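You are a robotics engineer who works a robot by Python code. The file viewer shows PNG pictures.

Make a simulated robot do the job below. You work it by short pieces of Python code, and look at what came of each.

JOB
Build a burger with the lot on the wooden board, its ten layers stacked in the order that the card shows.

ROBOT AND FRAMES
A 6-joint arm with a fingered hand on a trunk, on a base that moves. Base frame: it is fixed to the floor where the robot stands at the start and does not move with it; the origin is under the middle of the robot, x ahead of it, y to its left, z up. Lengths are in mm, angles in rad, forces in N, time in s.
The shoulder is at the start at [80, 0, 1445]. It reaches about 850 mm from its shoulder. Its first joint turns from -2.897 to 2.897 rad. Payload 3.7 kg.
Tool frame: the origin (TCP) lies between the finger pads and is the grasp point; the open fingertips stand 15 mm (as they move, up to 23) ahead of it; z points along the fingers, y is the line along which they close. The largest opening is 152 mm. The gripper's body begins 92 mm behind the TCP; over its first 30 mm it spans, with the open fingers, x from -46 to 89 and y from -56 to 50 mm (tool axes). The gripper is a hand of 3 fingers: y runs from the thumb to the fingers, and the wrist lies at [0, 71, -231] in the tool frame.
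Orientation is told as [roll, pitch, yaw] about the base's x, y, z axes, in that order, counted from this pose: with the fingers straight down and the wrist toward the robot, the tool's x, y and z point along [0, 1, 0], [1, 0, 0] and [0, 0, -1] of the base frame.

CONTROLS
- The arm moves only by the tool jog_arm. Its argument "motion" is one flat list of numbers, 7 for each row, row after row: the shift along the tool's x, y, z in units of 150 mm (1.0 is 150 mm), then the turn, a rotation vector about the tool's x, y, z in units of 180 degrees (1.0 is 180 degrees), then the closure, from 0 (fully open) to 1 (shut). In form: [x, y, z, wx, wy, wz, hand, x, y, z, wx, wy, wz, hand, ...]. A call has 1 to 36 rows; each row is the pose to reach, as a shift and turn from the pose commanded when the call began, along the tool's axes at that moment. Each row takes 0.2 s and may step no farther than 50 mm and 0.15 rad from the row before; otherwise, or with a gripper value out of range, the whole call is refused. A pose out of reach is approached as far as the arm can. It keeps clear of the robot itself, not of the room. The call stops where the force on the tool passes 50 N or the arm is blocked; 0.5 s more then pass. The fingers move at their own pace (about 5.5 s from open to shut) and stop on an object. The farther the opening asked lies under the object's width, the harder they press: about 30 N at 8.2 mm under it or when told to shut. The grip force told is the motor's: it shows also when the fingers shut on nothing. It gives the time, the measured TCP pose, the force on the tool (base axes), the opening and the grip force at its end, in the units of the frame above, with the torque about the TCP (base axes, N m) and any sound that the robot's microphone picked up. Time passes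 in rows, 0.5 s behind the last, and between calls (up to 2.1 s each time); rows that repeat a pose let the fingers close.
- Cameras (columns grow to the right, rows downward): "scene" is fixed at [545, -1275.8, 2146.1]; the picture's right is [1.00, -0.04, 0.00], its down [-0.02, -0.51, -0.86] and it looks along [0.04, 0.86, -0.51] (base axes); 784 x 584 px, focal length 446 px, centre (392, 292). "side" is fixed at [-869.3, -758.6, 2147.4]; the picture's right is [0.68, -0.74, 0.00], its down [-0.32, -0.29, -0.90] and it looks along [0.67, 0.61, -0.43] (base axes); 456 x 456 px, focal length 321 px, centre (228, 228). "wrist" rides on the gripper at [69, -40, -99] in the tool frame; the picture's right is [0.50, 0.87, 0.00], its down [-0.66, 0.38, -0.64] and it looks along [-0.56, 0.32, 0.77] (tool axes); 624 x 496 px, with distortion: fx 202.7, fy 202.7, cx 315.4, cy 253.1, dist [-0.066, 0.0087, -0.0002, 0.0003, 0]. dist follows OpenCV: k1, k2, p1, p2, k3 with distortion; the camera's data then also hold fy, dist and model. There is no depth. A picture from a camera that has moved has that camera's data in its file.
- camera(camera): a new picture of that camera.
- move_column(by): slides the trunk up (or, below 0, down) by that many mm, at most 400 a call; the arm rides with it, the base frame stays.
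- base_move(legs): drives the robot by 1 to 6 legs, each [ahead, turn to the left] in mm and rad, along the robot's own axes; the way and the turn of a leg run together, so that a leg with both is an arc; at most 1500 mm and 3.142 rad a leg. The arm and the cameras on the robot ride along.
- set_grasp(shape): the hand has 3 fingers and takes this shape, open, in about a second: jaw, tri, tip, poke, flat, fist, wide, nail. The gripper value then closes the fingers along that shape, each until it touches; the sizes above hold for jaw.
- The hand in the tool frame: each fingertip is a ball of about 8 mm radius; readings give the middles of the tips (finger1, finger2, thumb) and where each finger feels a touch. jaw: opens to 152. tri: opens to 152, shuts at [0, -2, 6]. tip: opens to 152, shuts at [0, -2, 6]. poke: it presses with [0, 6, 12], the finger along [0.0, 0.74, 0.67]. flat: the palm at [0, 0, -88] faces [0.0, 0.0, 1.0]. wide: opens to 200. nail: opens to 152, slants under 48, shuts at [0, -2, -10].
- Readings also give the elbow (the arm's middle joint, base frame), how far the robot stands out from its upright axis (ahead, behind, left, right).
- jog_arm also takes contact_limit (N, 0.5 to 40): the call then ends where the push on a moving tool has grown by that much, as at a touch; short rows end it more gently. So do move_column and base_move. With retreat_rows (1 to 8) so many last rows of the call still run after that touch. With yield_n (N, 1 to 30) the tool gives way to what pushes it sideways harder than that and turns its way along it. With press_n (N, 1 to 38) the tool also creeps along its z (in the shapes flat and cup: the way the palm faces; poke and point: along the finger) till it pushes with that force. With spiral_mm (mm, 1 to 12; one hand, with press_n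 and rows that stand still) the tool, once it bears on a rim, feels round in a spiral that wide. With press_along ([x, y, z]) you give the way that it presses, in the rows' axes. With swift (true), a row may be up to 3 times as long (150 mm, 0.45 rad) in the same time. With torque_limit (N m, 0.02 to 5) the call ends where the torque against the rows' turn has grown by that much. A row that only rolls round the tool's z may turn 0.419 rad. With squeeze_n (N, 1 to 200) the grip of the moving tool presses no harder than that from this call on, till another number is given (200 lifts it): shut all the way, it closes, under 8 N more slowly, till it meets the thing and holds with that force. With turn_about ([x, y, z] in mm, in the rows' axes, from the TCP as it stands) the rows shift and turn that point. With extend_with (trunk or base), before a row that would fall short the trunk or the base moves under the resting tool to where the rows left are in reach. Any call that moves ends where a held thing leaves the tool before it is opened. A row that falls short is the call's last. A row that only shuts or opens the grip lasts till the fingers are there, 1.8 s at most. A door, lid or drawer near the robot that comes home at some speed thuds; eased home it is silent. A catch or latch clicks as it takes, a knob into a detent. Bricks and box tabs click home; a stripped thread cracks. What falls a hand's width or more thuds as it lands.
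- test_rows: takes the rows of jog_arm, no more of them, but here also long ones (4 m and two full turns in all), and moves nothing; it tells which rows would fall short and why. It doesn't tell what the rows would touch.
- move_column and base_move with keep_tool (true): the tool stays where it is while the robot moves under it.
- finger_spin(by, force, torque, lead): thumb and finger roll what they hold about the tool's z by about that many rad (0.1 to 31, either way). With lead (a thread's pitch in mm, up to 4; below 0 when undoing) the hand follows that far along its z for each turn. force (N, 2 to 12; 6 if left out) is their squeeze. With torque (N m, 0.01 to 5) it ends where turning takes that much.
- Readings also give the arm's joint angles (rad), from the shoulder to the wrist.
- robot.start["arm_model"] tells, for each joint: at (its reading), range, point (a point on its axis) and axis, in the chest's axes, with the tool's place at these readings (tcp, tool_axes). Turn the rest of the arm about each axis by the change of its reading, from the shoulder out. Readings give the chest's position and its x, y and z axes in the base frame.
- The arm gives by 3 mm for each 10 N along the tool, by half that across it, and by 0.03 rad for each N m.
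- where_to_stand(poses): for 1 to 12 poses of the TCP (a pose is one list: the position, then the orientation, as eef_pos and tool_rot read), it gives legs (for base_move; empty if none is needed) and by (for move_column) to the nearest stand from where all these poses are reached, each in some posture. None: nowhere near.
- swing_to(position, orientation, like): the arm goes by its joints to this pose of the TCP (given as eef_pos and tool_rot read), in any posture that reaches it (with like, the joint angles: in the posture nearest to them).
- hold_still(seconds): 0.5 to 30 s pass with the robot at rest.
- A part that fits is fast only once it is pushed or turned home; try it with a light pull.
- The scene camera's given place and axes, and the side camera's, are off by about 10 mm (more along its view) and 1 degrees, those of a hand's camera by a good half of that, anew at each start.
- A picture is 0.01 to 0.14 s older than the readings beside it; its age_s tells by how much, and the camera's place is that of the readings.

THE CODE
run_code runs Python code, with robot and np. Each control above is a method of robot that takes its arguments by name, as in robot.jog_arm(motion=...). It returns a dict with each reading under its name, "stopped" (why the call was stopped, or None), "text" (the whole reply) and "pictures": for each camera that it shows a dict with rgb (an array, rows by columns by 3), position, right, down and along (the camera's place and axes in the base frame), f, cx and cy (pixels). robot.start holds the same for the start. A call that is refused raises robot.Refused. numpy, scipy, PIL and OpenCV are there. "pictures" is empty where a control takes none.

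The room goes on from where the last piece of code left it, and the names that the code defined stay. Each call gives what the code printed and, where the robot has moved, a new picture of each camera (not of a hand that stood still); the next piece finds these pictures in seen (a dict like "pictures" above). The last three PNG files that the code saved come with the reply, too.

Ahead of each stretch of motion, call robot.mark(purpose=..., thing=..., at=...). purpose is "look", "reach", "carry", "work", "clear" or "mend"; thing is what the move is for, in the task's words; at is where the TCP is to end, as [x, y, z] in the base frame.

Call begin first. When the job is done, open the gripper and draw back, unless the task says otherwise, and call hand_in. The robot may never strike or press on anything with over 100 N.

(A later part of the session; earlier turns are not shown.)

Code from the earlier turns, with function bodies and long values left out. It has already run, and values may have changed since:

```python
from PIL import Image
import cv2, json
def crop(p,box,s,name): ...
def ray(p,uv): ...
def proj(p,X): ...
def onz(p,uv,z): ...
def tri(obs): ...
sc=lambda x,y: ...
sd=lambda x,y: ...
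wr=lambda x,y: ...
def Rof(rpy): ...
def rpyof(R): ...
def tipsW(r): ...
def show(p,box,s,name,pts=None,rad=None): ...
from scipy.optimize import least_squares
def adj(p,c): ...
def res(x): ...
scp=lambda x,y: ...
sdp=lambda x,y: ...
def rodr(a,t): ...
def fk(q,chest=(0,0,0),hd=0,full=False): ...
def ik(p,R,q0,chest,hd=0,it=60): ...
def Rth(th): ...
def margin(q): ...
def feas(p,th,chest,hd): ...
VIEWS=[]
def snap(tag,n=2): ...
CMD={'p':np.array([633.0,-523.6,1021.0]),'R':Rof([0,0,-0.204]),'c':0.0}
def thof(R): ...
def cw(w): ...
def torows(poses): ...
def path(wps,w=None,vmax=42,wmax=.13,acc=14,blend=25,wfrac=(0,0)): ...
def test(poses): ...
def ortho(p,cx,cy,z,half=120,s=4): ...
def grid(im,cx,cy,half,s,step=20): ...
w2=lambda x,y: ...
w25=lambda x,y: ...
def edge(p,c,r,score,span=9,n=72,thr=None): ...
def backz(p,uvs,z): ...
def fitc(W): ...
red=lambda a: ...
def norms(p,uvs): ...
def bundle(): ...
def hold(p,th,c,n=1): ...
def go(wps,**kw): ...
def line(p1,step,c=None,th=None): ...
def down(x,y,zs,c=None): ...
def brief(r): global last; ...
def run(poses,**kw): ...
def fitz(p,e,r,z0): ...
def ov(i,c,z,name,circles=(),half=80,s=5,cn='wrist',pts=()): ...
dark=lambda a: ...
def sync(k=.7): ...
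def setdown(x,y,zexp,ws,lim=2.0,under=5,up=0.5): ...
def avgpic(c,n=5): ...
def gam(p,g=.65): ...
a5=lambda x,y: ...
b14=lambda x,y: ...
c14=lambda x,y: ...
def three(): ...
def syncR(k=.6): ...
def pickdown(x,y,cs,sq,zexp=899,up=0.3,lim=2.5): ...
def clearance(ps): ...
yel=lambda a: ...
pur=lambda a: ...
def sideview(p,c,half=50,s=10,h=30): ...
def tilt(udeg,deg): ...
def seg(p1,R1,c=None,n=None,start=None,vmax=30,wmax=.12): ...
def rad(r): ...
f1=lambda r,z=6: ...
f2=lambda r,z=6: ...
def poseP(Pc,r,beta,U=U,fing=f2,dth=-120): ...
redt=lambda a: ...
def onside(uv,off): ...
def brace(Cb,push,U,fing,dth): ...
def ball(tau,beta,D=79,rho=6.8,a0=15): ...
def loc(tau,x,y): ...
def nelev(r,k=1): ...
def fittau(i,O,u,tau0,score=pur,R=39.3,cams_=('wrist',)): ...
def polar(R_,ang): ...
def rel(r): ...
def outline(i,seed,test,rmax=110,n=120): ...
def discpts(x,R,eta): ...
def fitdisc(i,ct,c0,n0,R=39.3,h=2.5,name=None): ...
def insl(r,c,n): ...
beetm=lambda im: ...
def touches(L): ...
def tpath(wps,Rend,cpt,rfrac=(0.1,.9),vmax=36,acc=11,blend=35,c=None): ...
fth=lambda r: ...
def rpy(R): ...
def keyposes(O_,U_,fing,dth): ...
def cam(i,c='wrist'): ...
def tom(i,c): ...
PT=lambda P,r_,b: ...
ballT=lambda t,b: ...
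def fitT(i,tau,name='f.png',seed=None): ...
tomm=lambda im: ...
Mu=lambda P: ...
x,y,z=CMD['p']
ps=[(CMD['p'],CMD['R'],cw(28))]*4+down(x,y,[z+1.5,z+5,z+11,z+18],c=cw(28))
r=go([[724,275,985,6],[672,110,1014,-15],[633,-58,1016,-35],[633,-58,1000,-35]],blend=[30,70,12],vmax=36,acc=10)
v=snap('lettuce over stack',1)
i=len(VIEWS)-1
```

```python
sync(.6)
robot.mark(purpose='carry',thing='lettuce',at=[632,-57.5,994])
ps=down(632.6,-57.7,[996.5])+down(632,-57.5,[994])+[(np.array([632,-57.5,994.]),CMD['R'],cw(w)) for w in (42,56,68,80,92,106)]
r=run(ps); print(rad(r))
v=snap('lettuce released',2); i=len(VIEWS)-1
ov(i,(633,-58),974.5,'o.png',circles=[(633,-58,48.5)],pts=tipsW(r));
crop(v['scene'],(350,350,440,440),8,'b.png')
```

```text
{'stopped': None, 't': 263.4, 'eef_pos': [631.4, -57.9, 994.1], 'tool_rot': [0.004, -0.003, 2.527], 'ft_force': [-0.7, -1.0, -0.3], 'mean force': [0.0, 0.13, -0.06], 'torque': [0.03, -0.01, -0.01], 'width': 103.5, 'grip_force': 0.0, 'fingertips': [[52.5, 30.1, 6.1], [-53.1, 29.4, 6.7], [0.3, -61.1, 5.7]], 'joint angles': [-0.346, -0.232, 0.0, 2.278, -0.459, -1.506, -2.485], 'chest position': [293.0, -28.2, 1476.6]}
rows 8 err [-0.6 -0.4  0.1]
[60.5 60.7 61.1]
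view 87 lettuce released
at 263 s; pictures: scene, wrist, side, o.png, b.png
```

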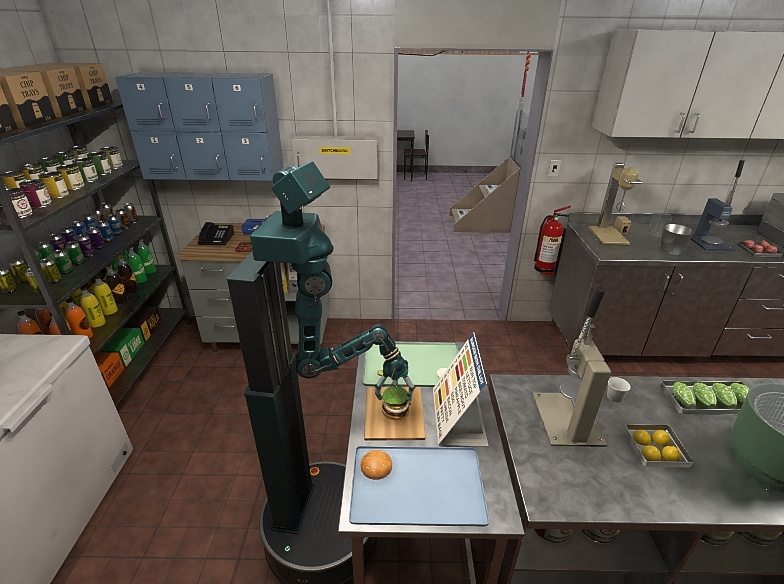

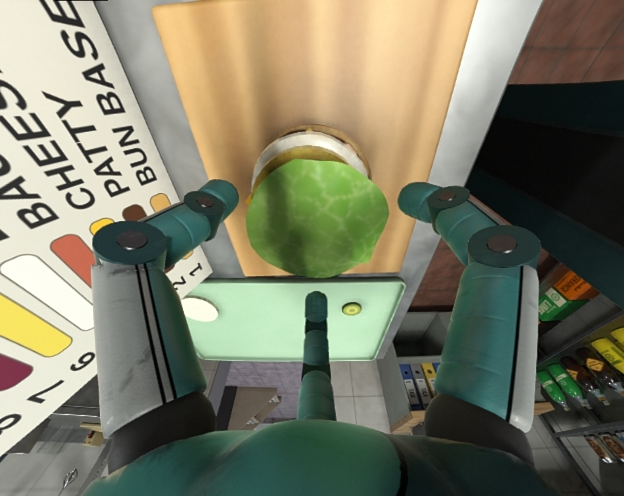

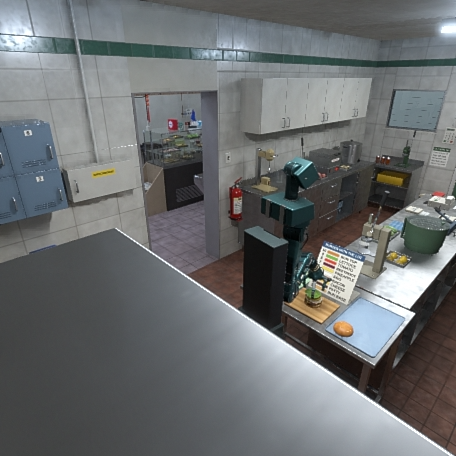

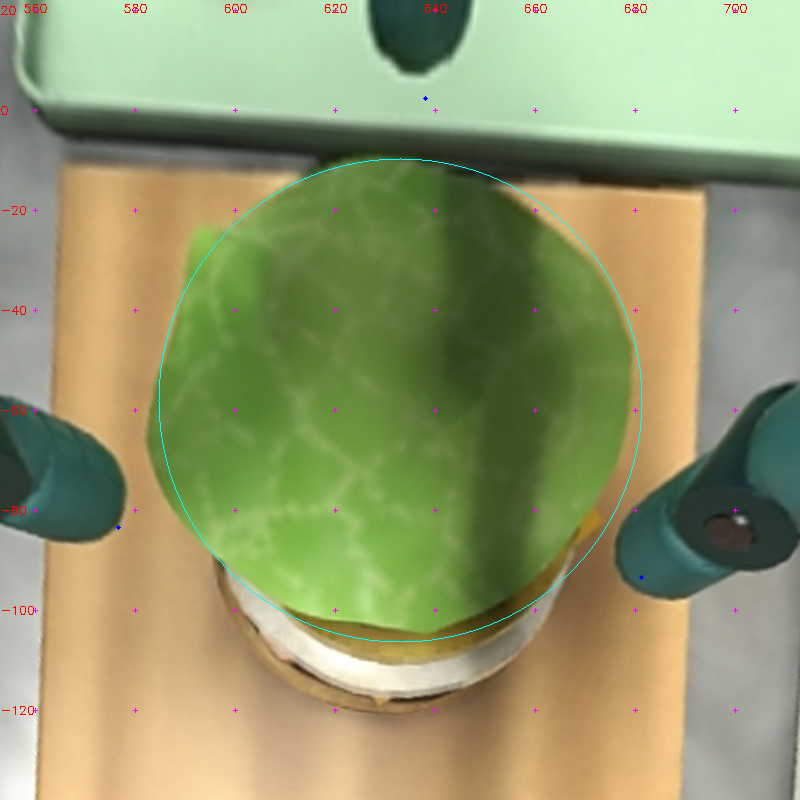

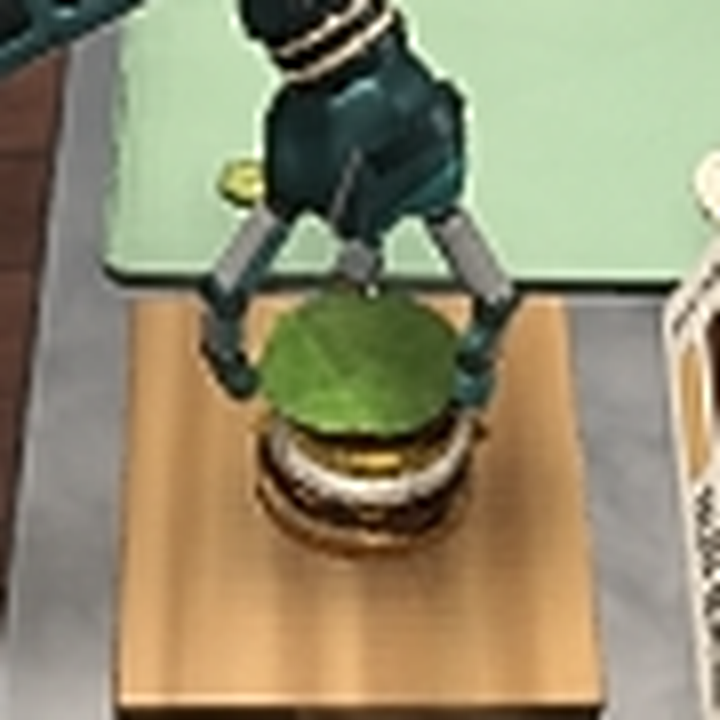

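```python
sync(.5)
wps=[[631,-58,1024,-36],[600,-180,1015,-66],[557,-304,975,-90],[557,-304,940,-90]]
ps=path(wps,w=118,blend=[12,60,18]); print(clearance(ps)); print([p.round(0).tolist() for p,_,_ in ps])
robot.mark(purpose='reach',thing='bun top',at=[557,-304,899.5])
r=go(wps,w=118,blend=[12,60,18])
v=snap('over bun top',3); i=len(VIEWS)-1
ov(i,(557,-304),893,'o.png',circles=[(557,-304,52.5)],pts=tipsW(r),half=95,s=5);
crop(v['scene'],(340,350,450,500),7,'b.png')
```

```text
(113.2, 0, 15)
[[631.0, -58.0, 1003.0], [630.0, -61.0, 1023.0], [625.0, -82.0, 1022.0], [619.0, -106.0, 1020.0], [613.0, -129.0, 1019.0], [607.0, -152.0, 1017.0], [600.0, -176.0, 1013.0], [592.0, -201.0, 1008.0], [584.0, -227.0, 1000.0], [575.0, -253.0, 991.0], [566.0, -279.0, 983.0], [558.0, -301.0, 971.0], [557.0, -304.0, 949.0], [557.0, -304.0, 940.0]]
{'stopped': None, 't': 266.6, 'eef_pos': [555.9, -302.7, 940.8], 'tool_rot': [-0.003, -0.002, 1.57], 'ft_force': [-0.2, 0.0, -0.2], 'torque': [-0.01, 0.03, 0.01], 'width': 114.7, 'grip_force': 0.1, 'fingertips': [[57.1, 34.1, 6.0], [-57.7, 34.3, 5.8], [-0.8, -67.0, 6.9]], 'joint angles': [0.595, -0.098, 0.0, 1.946, -0.476, -1.339, -2.377], 'chest position': [293.0, -28.1, 1476.6]}
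rows 14 err [-1.1  1.3  0.8]
view 88 over bun top
at 267 s; pictures: scene, wrist, side, o.png, b.png
```

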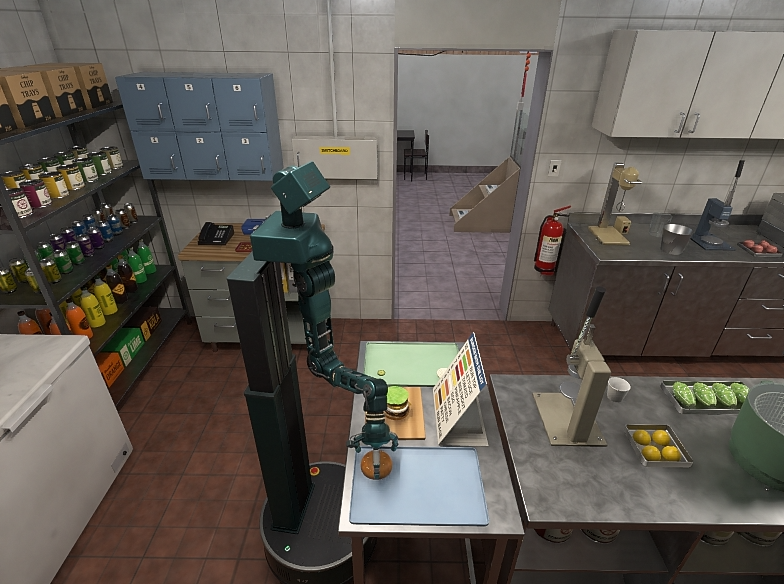

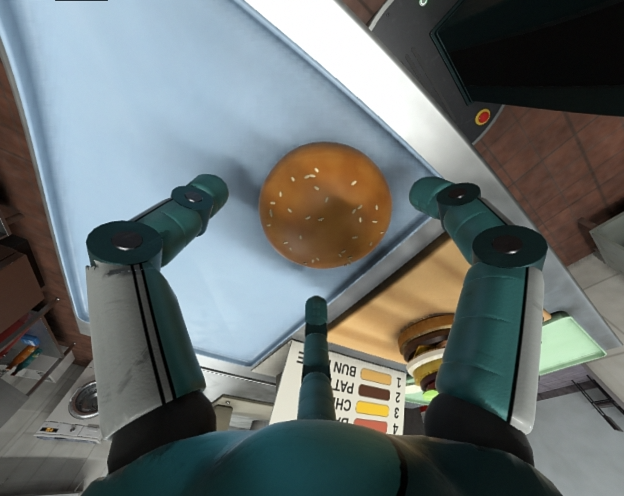

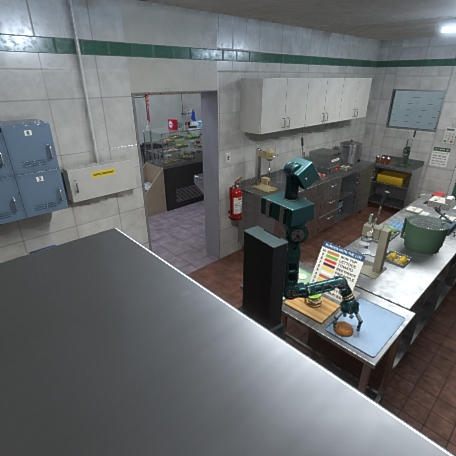

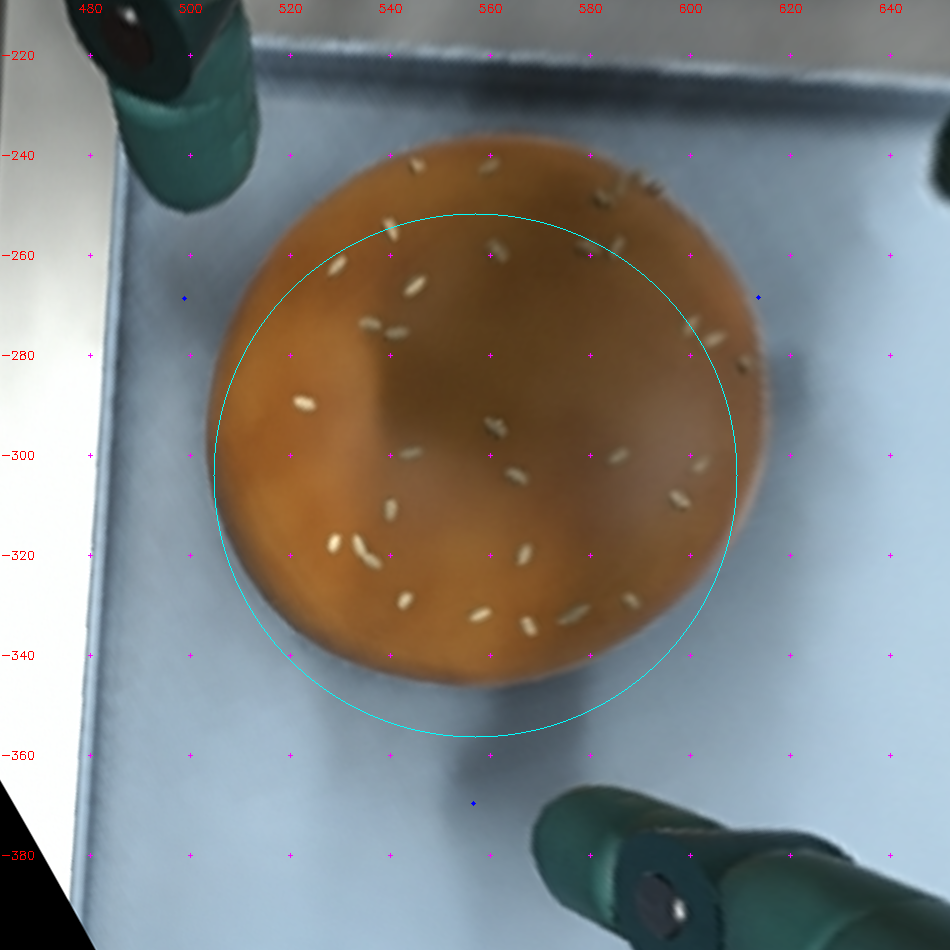

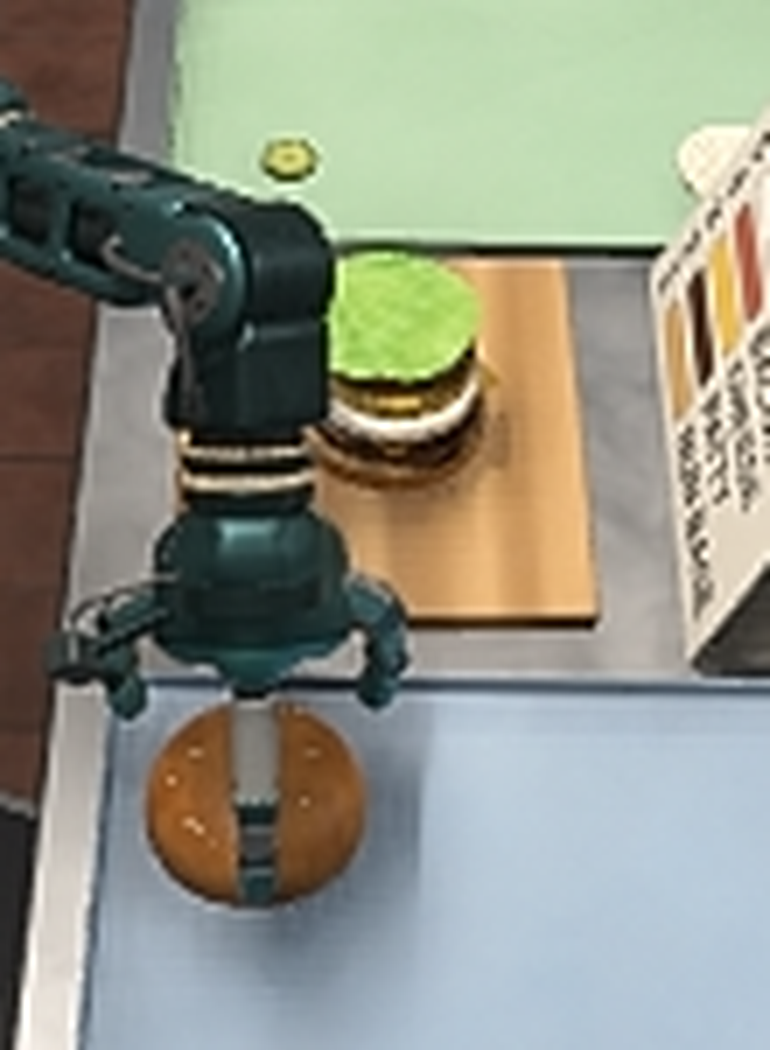

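```python
bunm=lambda im:(im[...,0]>1.2*im[...,2])&(im[...,0]>40)
p=cam(88); ct=outline(88,(325,205),bunm)
ps_=cam(87,'scene'); im=np.asarray(ps_['rgb'],float); m=bunm(im).astype(np.uint8); k,lab=cv2.connectedComponents(m); m=(lab==lab[463,376]).astype(np.uint8)
ct2=max(cv2.findContours(m,cv2.RETR_EXTERNAL,cv2.CHAIN_APPROX_NONE)[0],key=len)[:,0].astype(float)
def dome(x):
    a=np.linspace(0,2*np.pi,90); out=[]
    for r_,z in [(x[2]-1.5,0),(x[2],3)]+[(x[2]*np.cos(b),8+x[3]*np.sin(b)) for b in np.linspace(0,1.5,14)]:
        out.append(np.c_[x[0]+r_*np.cos(a),x[1]+r_*np.sin(a),np.full_like(a,884.3+z)])
    return np.vstack(out)
def res(x):
    o=[]
    for q,cc,w in ((p,ct,1),(ps_,ct2,.7)):
        h=cv2.convexHull(proj(q,dome(x)).astype(np.float32)); o+=[w*(cv2.pointPolygonTest(h,(float(a),float(b)),True)-.5) for a,b in cc]
    return np.array(o)
o=least_squares(lambda y:res(np.array([557,-294,52,30])+y-10),np.full(4,10.),loss='cauchy',diff_step=1e-2); xb=np.array([557,-294,52,30])+o.x-10; print(xb,np.median(abs(o.fun)))
im=cv2.resize(np.asarray(p['rgb']),None,fx=4,fy=4,interpolation=cv2.INTER_CUBIC); cv2.polylines(im,[cv2.convexHull((proj(p,dome(xb))*4+1.5).astype(np.int32))],True,(0,255,255),1)
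Image.fromarray(im[480:1650,900:1900]).save('o.png')
for k in range(3,11):
    L=VIEWS[k]['r']; print(k,VIEWS[k]['tag'],L['eef_pos'],L['width'],L['grip_force'],touches(L))
```

```text
[ 556.58 -293.34   52.8    31.04] 0.3346326469750689
3 above base [818.4, -443.5, 963.5] 120.9 0.1 [None, None, None]
4 grip base [816.2, -441.4, 900.3] 98.3 4.7 [(-5.8, 0.3), (-7.1, 0.0), (-7.0, -2.8)]
5 base over board [634.2, -59.6, 935.8] 92.4 4.9 [(-6.7, 0.0), (-6.8, -1.3), (-5.4, -12.1)]
6 base down [633.3, -59.0, 911.1] 91.2 5.1 [(-3.7, 2.4), (-7.1, -0.5), (-4.5, -11.5)]
7 base released [632.9, -59.9, 913.7] 117.3 0.1 [None, None, None]
8 over patty [686.8, -417.6, 919.5] 119.9 0.1 [None, None, None]
9 grip patty [685.7, -413.8, 900.5] 95.3 3.6 [(-6.0, -0.3), (-6.6, 0.6), (-5.1, 1.7)]
10 patty over stack [631.3, -58.6, 942.5] 93.8 4.9 [(-6.4, 0.2), (-5.7, -1.3), (-6.1, 2.2)]
at 267 s; pictures: o.png
```

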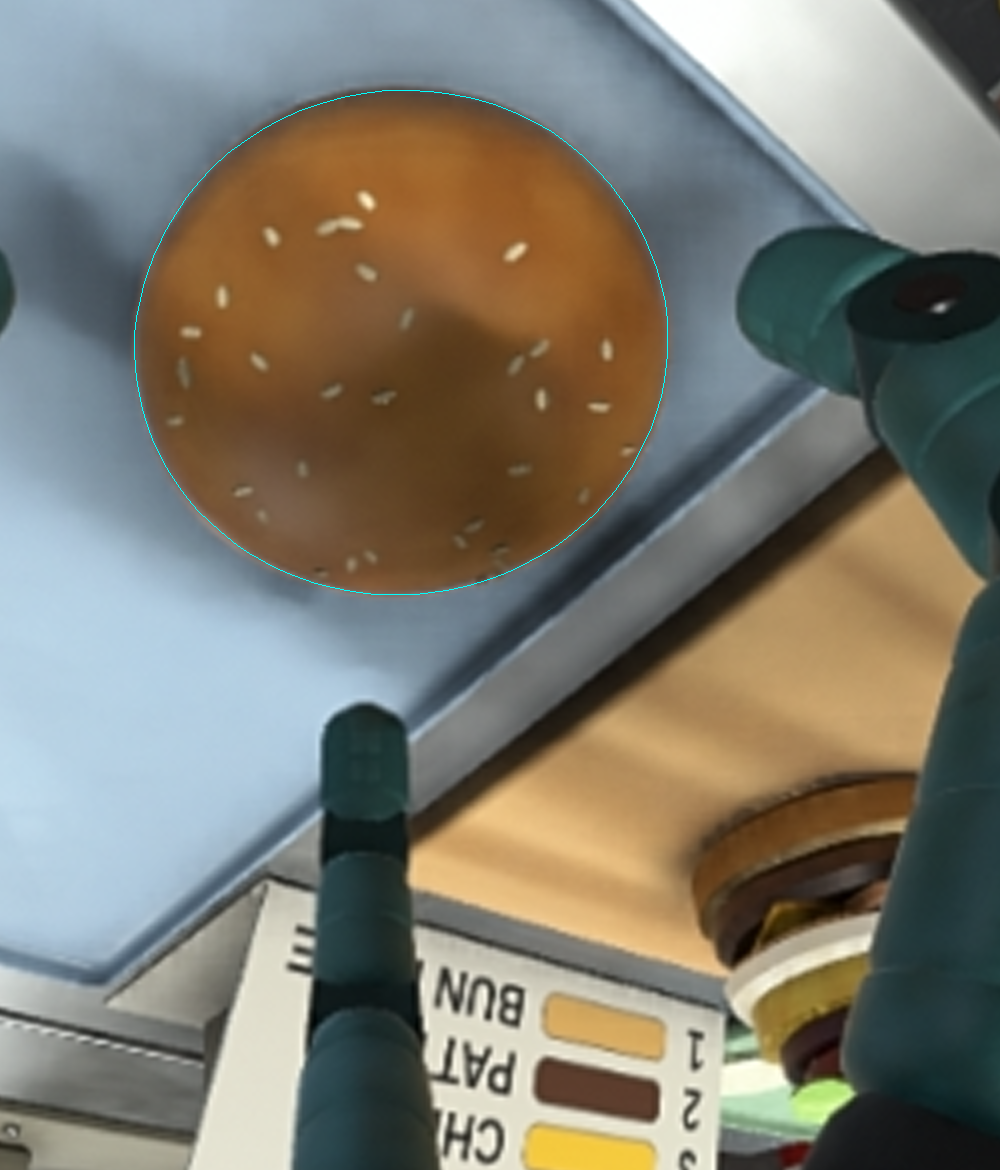

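```python
sync(); Rt=syncR(); x,y=556.8,-293.6
ps=[(np.array(q),Rt,CMD['c']) for q in ([556.6,-298,934],[x,y,922],[x,y,912],[x,y,907])]
robot.mark(purpose='reach',thing='bun top',at=[x,y,899.5])
r=run(ps)
r=pickdown(x,y,[cw(108),cw(96),cw(96),cw(96)],4,up=0.4); print(touches(r),rad(r))
v=snap('grip bun top',2); i=len(VIEWS)-1
```

```text
{'stopped': None, 't': 267.8, 'eef_pos': [555.4, -292.9, 906.5], 'tool_rot': [-0.003, -0.002, 1.57], 'ft_force': [-0.3, 0.9, 0.6], 'torque': [0.0, 0.0, 0.01], 'width': 114.7, 'grip_force': 0.1, 'fingertips': [[57.1, 34.1, 6.0], [-57.7, 34.3, 5.8], [-0.8, -67.0, 6.9]], 'joint angles': [0.567, -0.127, 0.0, 1.845, -0.508, -1.234, -2.286], 'chest position': [293.0, -28.3, 1476.6]}
rows 4 err [-1.4  0.7 -0.5]
{'stopped': None, 't': 271.1, 'eef_pos': [558.0, -293.6, 900.2], 'tool_rot': [0.0, 0.0, 1.57], 'ft_force': [0.0, 0.1, 2.2], 'torque': [0.05, -0.02, -0.02], 'width': 102.9, 'grip_force': 3.9, 'fingertips': [[51.1, 30.1, 7.2], [-52.0, 30.2, 7.4], [0.1, -57.9, 6.0]], 'touch': [[47.3, 28.3, 9.2], [-49.4, 28.8, 10.0], [1.0, -51.2, 6.1]], 'joint angles': [0.564, -0.122, 0.0, 1.813, -0.518, -1.213, -2.272], 'a touch in row 6; it went on from row 9': '', 'chest position': [292.8, -28.1, 1476.6]}
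rows 12 err [1.2  0.   7.15]
[(-4.2, 2.0), (-3.0, 2.6), (-6.7, 0.1)] [59.3 60.1 57.9]
view 89 grip bun top
at 271 s; pictures: scene, wrist, side
```

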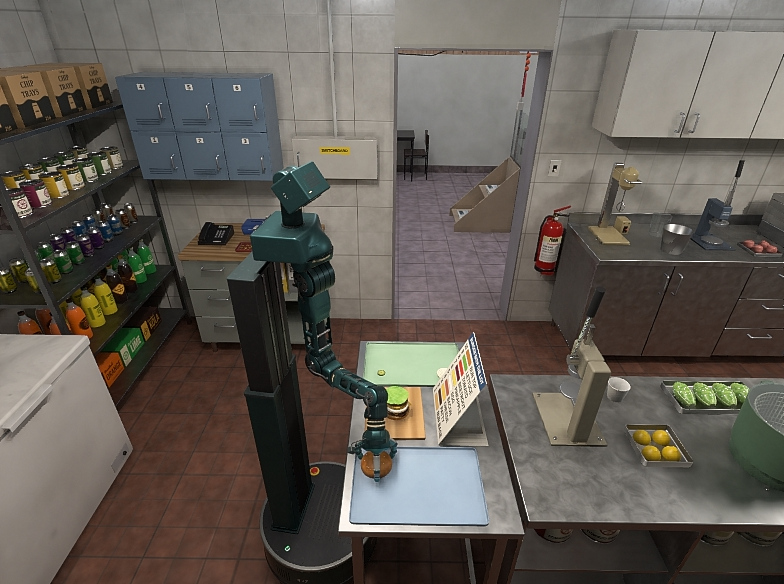

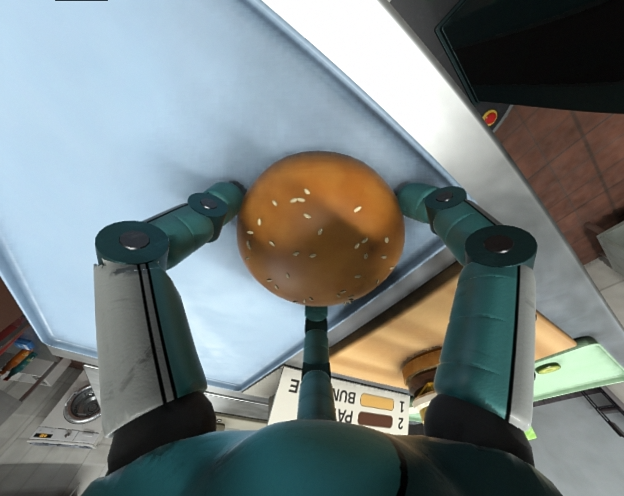

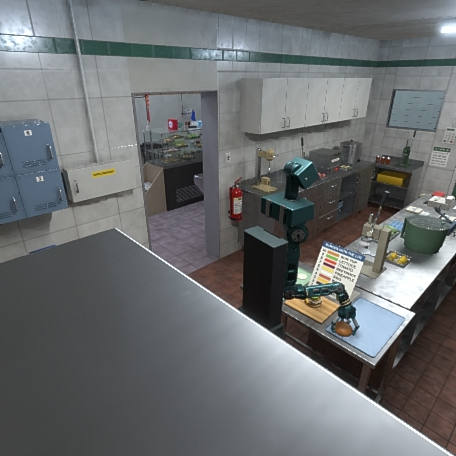

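```python
x,y,z=CMD['p']
robot.mark(purpose='carry',thing='bun top',at=[633,-58.5,990])
r=run(down(x,y,[z+1.5,z+5,z+11,z+20])); print(touches(r),rad(r))
v=snap('lift bun top',2); i=len(VIEWS)-1
for th in (-60,-50,-42):
    ps=path([[562,-285,1000,-89],[600,-170,1022,-68],[633,-58.5,1022,th],[633,-58.5,1003,th]],blend=[35,50,12],vmax=36,acc=10); test(ps); print(clearance(ps))
```

```text
{'stopped': None, 't': 272.2, 'eef_pos': [558.0, -292.4, 920.9], 'tool_rot': [0.002, 0.002, 1.57], 'ft_force': [-0.3, 0.5, -0.8], 'torque': [0.01, -0.01, 0.02], 'width': 102.3, 'grip_force': 4.0, 'fingertips': [[51.5, 29.4, 7.2], [-51.6, 29.1, 7.3], [0.8, -57.5, 5.5]], 'touch': [[45.1, 25.6, 5.7], [-45.4, 26.5, 5.8], [1.5, -50.8, 6.3]], 'joint angles': [0.555, -0.124, 0.0, 1.89, -0.511, -1.281, -2.304], 'chest position': [293.0, -28.3, 1476.6]}
rows 4 err [0.6 1.2 0.7]
[(-7.4, -1.5), (-6.7, -1.5), (-6.7, 0.8)] [59.3 59.2 57.5]
view 90 lift bun top
test: every row is in reach
fingertips at the last pose, as now bent (base frame): [[575.0, -59.0, 995.0], [664.0, -8.0, 994.0], [662.0, -108.0, 996.0]]
(134.6, 13, 15)
test: every row is in reach
fingertips at the last pose, as now bent (base frame): [[576.0, -69.0, 995.0], [654.0, -4.0, 995.0], [670.0, -102.0, 996.0]]
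(124.1, 14, 15)
test: every row is in reach
fingertips at the last pose, as now bent (base frame): [[578.0, -77.0, 995.0], [647.0, -1.0, 995.0], [676.0, -97.0, 996.0]]
(116.9, 14, 15)
at 272 s; pictures: scene, wrist, side
```

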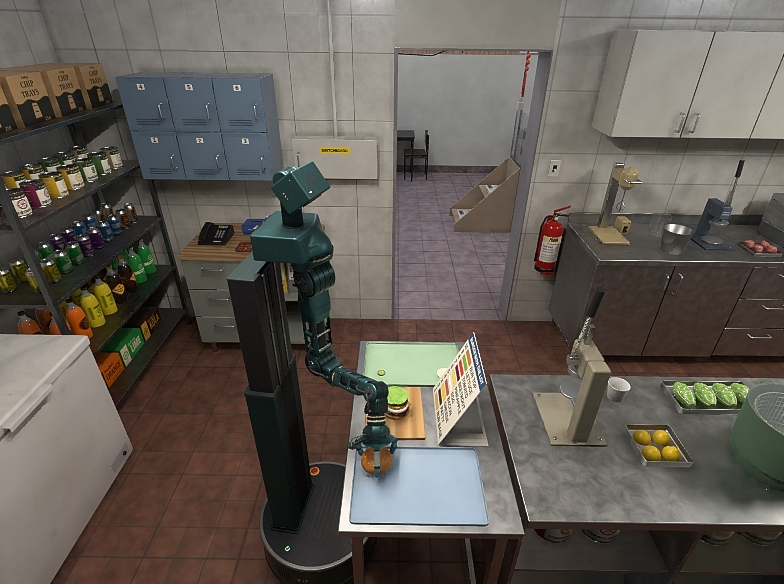

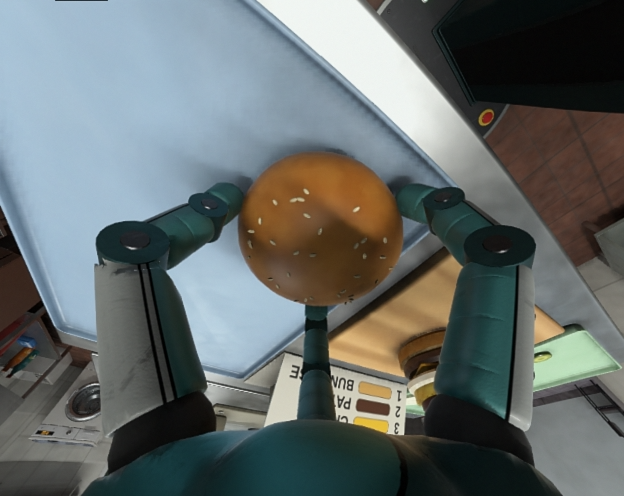

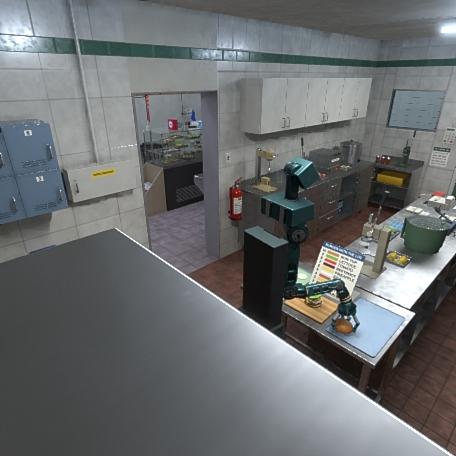

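```python
sync(.5)
robot.mark(purpose='carry',thing='bun top',at=[633.4,-59.2,990])
r=go([[562,-285,1000,-89],[600,-170,1020,-70],[633.4,-59.2,1020,-55],[633.4,-59.2,1002,-55]],blend=[35,50,12],vmax=34,acc=9); print(touches(r),rad(r))
v=snap('bun top over stack',2); i=len(VIEWS)-1
crop(v['scene'],(350,350,440,440),8,'b.png')
```

```text
{'stopped': None, 't': 275.7, 'eef_pos': [633.3, -59.4, 1000.0], 'tool_rot': [0.006, -0.003, 2.181], 'ft_force': [-0.2, 0.6, -1.5], 'torque': [-0.01, 0.0, 0.01], 'width': 99.6, 'grip_force': 4.0, 'fingertips': [[49.8, 28.5, 7.2], [-49.7, 29.1, 6.2], [0.8, -57.5, 5.5]], 'touch': [[43.8, 25.1, 6.3], [-44.6, 26.8, 6.0], [1.0, -50.5, 6.4]], 'joint angles': [-0.398, -0.159, 0.0, 2.238, -0.639, -1.724, -2.203], 'chest position': [293.1, -28.3, 1476.6]}
rows 15 err [-0.1 -0.2 -2. ]
[(-6.9, -0.9), (-5.6, -0.2), (-7.0, 0.9)] [57.4 57.6 57.5]
view 91 bun top over stack
at 276 s; pictures: scene, wrist, side, b.png
```

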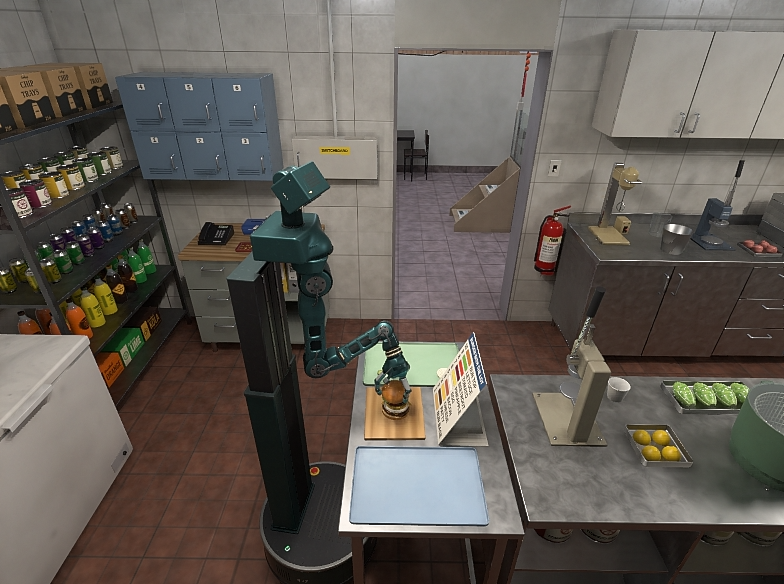

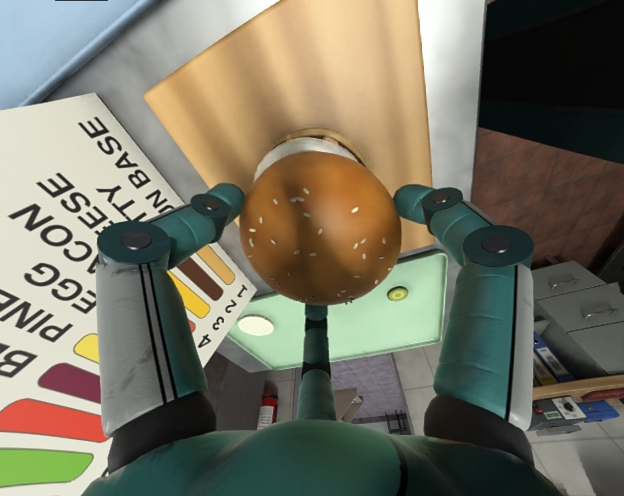

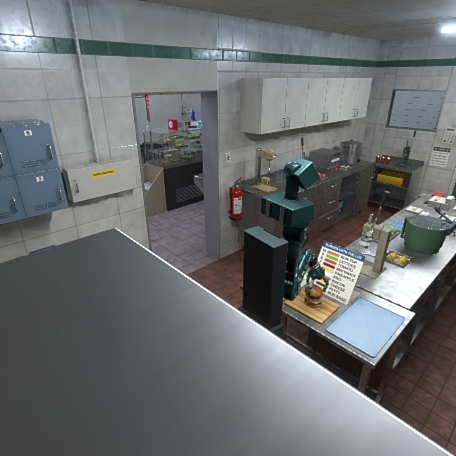

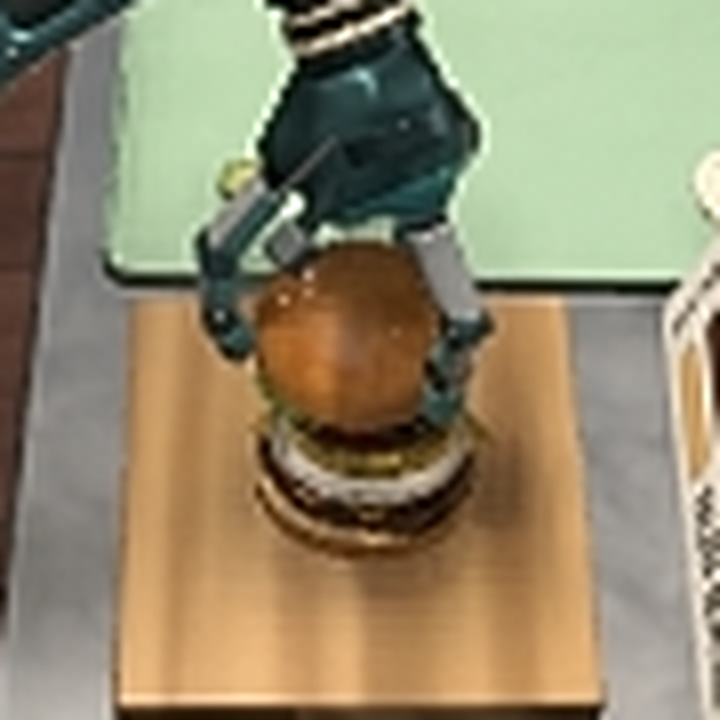

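```python
robot.mark(purpose='carry',thing='bun top',at=[633.2,-59,993])
r=setdown(633.2,-59,993.5,[106,114,126],lim=1.8,under=7,up=0.4); print(touches(r),rad(r))
v=snap('bun top released',2); i=len(VIEWS)-1
crop(v['scene'],(350,350,440,440),8,'b.png')
for wps in ([[633,-59,1050,-52],[625,-120,1085,-58],[600,-250,1090,-78]],[[633,-59,1050,-48],[630,20,1085,-30],[620,160,1090,-10]],[[633,-59,1060,-50],[633,-59,1130,-35]]):
    ps=path(wps,blend=30); test(ps); print(clearance(ps))
```

```text
{'stopped': None, 't': 279.4, 'eef_pos': [632.7, -59.6, 985.9], 'tool_rot': [0.007, -0.004, 2.18], 'ft_force': [-0.2, 0.1, 0.5], 'torque': [0.01, 0.0, -0.03], 'width': 124.6, 'grip_force': 0.0, 'fingertips': [[62.5, 35.4, 7.7], [-60.8, 35.1, 6.2], [0.3, -71.2, 7.4]], 'joint angles': [-0.398, -0.173, 0.0, 2.196, -0.634, -1.677, -2.168], 'a touch in row 9; it went on from row 10': '', 'chest position': [293.0, -28.2, 1476.6]}
rows 11 err [-0.5 -0.6  0.4]
[None, None, None] [71.8 70.2 71.2]
view 92 bun top released
test: every row is in reach
fingertips at the last pose, as now bent (base frame): [[533.0, -228.0, 1084.0], [653.0, -204.0, 1085.0], [615.0, -320.0, 1084.0]]
(125.2, 0, 15)
test: every row is in reach
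fingertips at the last pose, as now bent (base frame): [[575.0, 105.0, 1084.0], [597.0, 226.0, 1084.0], [691.0, 147.0, 1083.0]]
(124.2, 0, 15)
test: would fall short: row 6, 7, 8 (row 6: joint 3, 5 at its end (1 is at the shoulder); short by 3.0 mm and 0.017 rad; no clear posture reaches the last pose from here; it does with the base -100.0 mm ahead and 0.0 to the left; it does with the tool turned by [-0.262, -0.052, 0.0] rad about the base axes; with extend_with the robot looks for a place from which the rows are in reach)
fingertips at the last pose, as now bent (base frame): [[569.0, -90.0, 1124.0], [640.0, 11.0, 1125.0], [692.0, -100.0, 1124.0]]
(124.3, 0, 15)
at 279 s; pictures: scene, wrist, side, b.png
```

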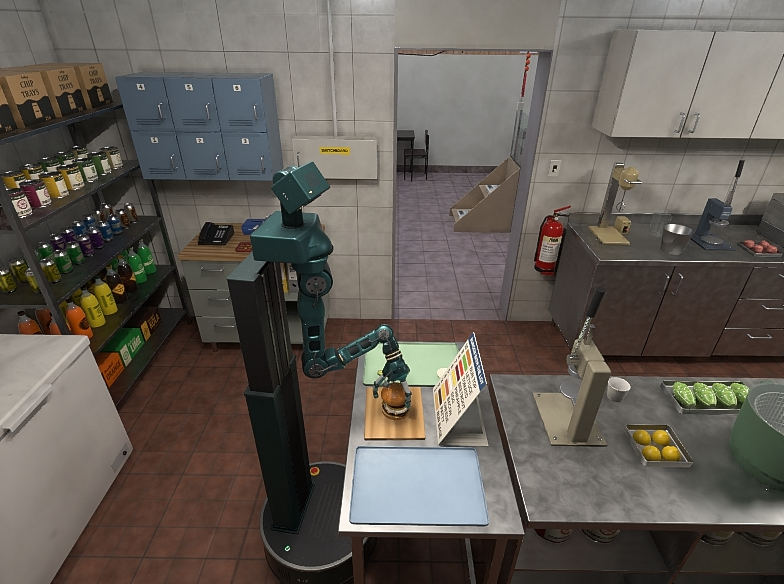

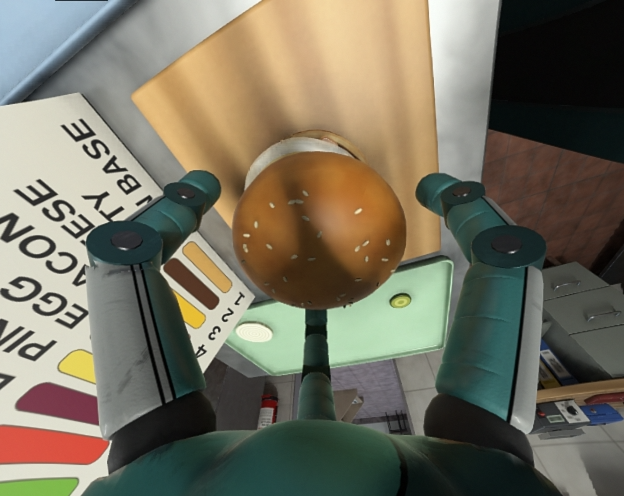

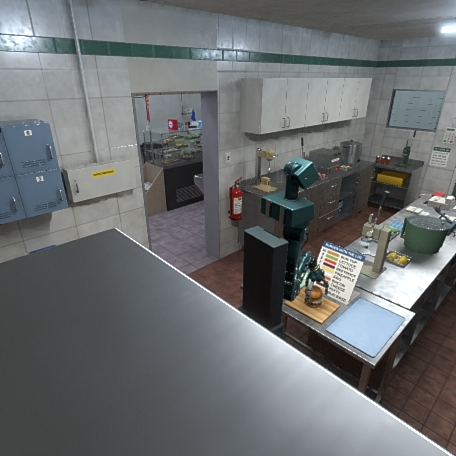

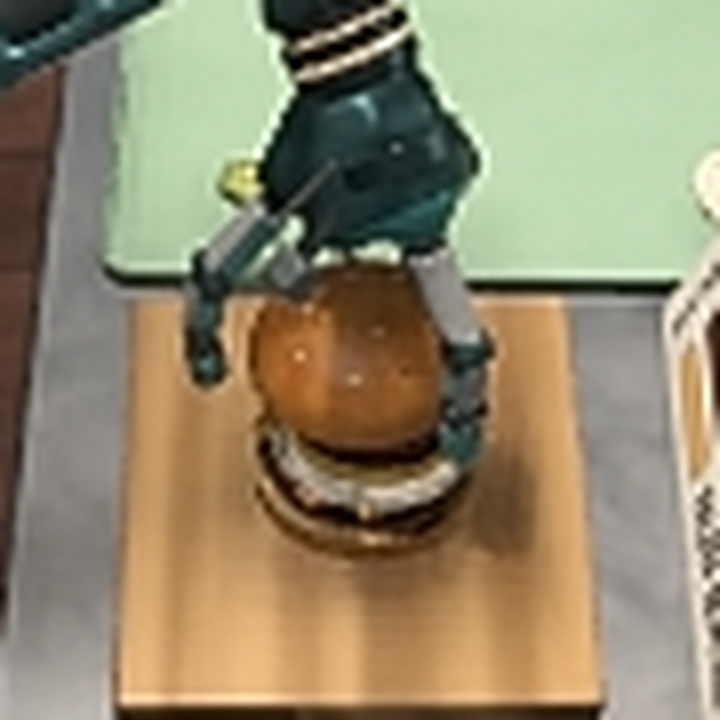

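```python
sync(.5)
robot.mark(purpose='clear',thing='burger',at=[548,-275,1040])
r=go([[633,-59,1062,-55],[595,-165,1066,-67],[548,-275,1040,-80]],w=152,blend=[14,50])
v=snap('final',4); i=len(VIEWS)-1
crop(v['scene'],(350,350,440,440),8,'b.png')
uv=proj(cam(i),[633,-59,955]).round().astype(int); print(uv)
im=np.asarray(v['wrist']['rgb'],float)[uv[1]-75:uv[1]+75,uv[0]-75:uv[0]+75][::-1,::-1]
Image.fromarray((255*(im/255)**.7).astype(np.uint8)).resize((1050,1050),Image.BICUBIC).save('w.png')
```

```text
{'stopped': None, 't': 281.9, 'eef_pos': [548.3, -276.7, 1040.3], 'tool_rot': [0.004, 0.002, 1.745], 'ft_force': [0.3, 0.0, -0.1], 'torque': [0.03, -0.03, -0.02], 'width': 151.7, 'grip_force': 0.0, 'fingertips': [[72.6, 42.2, 6.3], [-72.4, 42.2, 4.7], [-0.9, -84.0, 6.8]], 'joint angles': [0.567, -0.089, 0.0, 2.339, -0.393, -1.648, -2.67], 'chest position': [292.9, -28.4, 1476.6]}
rows 11 err [ 0.3 -1.7  0.3]
view 93 final
[384 315]
at 282 s; pictures: scene, wrist, side, b.png, w.png
```

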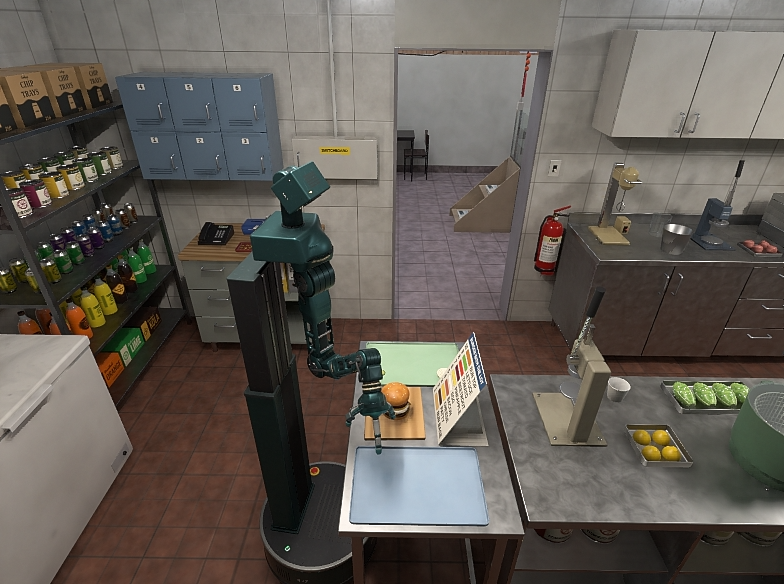

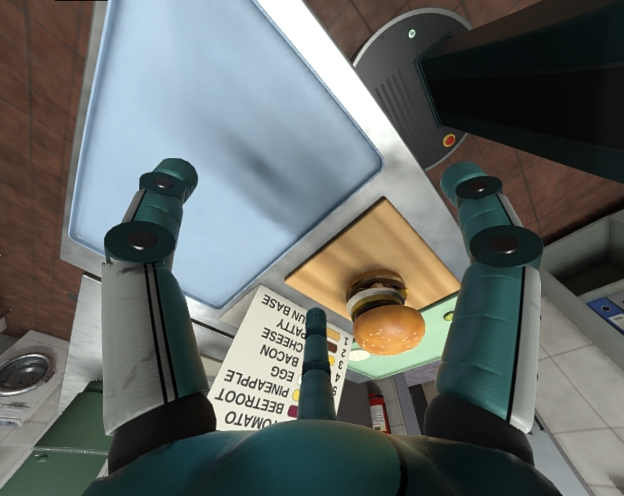

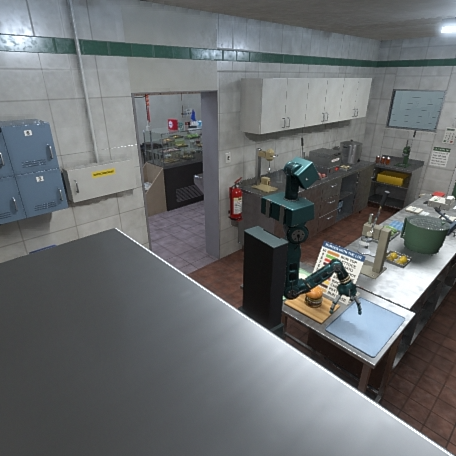

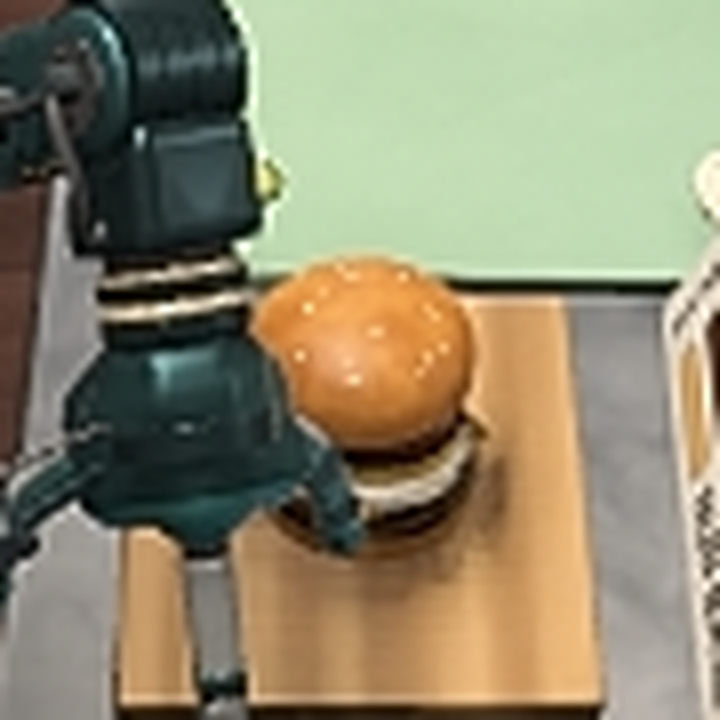

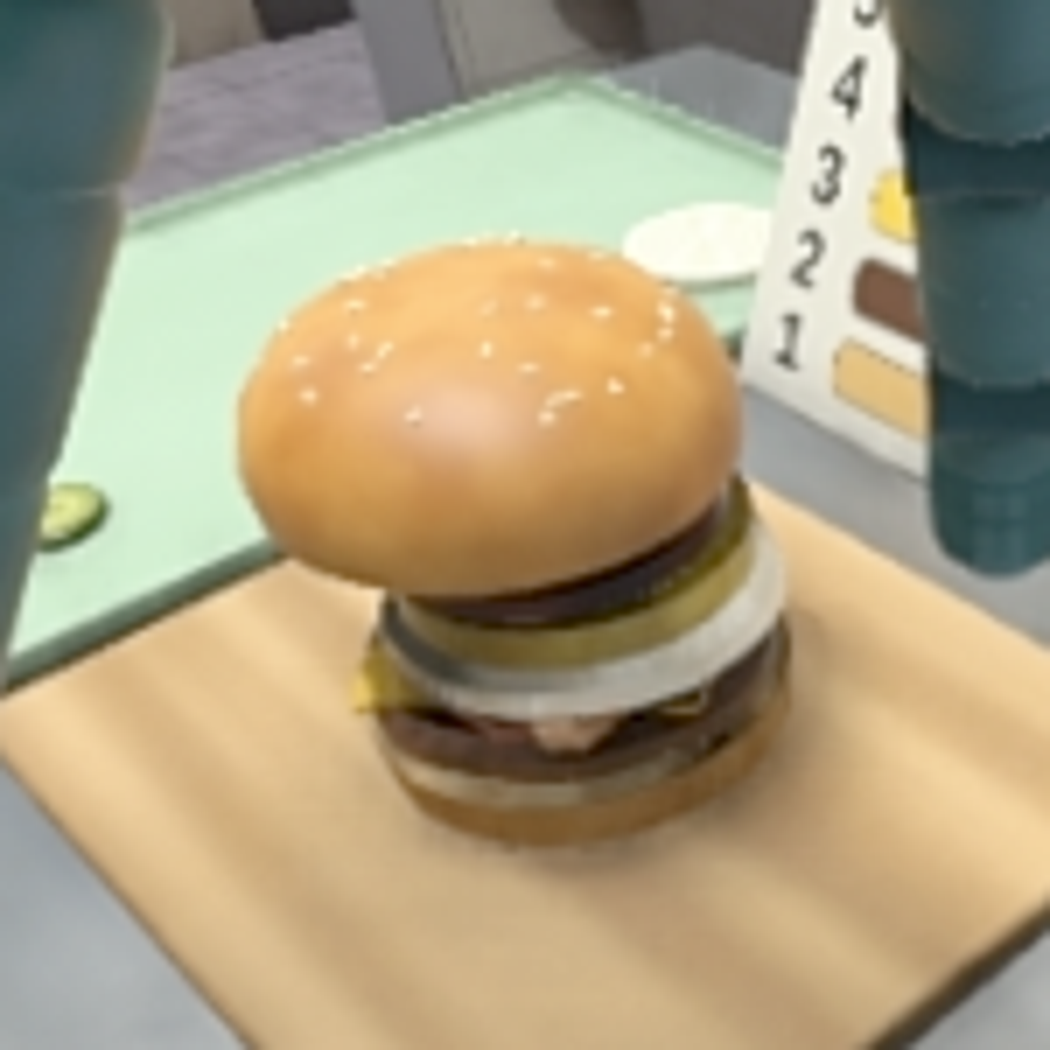

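```python
for _ in range(6): robot.camera(camera='scene')
v=snap('final 2',6); j=len(VIEWS)-1
def look(p,tgt,half=85,s=6):
    pos=np.array(p['position']); d=np.array(tgt)-pos; d/=np.linalg.norm(d); rt=np.cross(d,[0,0,1]); rt/=np.linalg.norm(rt); up=np.cross(rt,d)
    a,b=np.meshgrid(np.arange(-half,half,1/s),np.arange(half,-half,-1/s)); W=np.array(tgt)+a[...,None]*rt+b[...,None]*up
    uv=proj(p,W.reshape(-1,3)).reshape(a.shape+(2,)).astype(np.float32); im=cv2.remap(np.asarray(p['rgb']),uv[...,0],uv[...,1],cv2.INTER_CUBIC); im=(255*(im/255)**.65).astype(np.uint8)
    D=np.linalg.norm(np.array(tgt)-pos)
    def f(X):
        e=X-pos; z=e@d; return np.c_[(e@rt/z*D+half)*s,(half-e@up/z*D)*s]
    return im,f
ims=[]
for p in (cam(j),cam(92,'scene')):
    im,f=look(p,[633,-59,955],half=80,s=5); a=np.linspace(0,2*np.pi,100)
    for z,r_,col in ((898,51,(0,255,255)),(943,48.5,(255,0,255)),(955,42.5,(0,0,255)),(980,52.8,(0,255,0))):
        cv2.polylines(im,[f(np.c_[633.3+r_*np.cos(a),-59+r_*np.sin(a),np.full_like(a,z)]).astype(np.int32)],True,col,1)
    ims.append(im)
Image.fromarray(np.hstack(ims)).save('o.png')
A=np.asarray(VIEWS[93]['wrist']['rgb'],np.float32).mean(2); B=np.asarray(v['wrist']['rgb'],np.float32).mean(2)
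print('bun shift px',cv2.phaseCorrelate(A[300:360,350:430],B[300:360,350:430]))
print(VIEWS[93]['wrist'].keys())
Image.fromarray(np.hstack([np.asarray(VIEWS[k]['scene']['rgb'])[320:540,335:535] for k in (0,j)])).resize((1600,880),Image.BICUBIC).save('b.png')
```

```text
view 94 final 2
bun shift px ((-0.013128493394262364, -0.008263219364533114), 0.992871367931366)
dict_keys(['position', 'right', 'down', 'along', 'f', 'cx', 'cy', 'fy', 'dist', 'model', 'age_s', 'rgb'])
at 282 s; pictures: o.png, b.png
```

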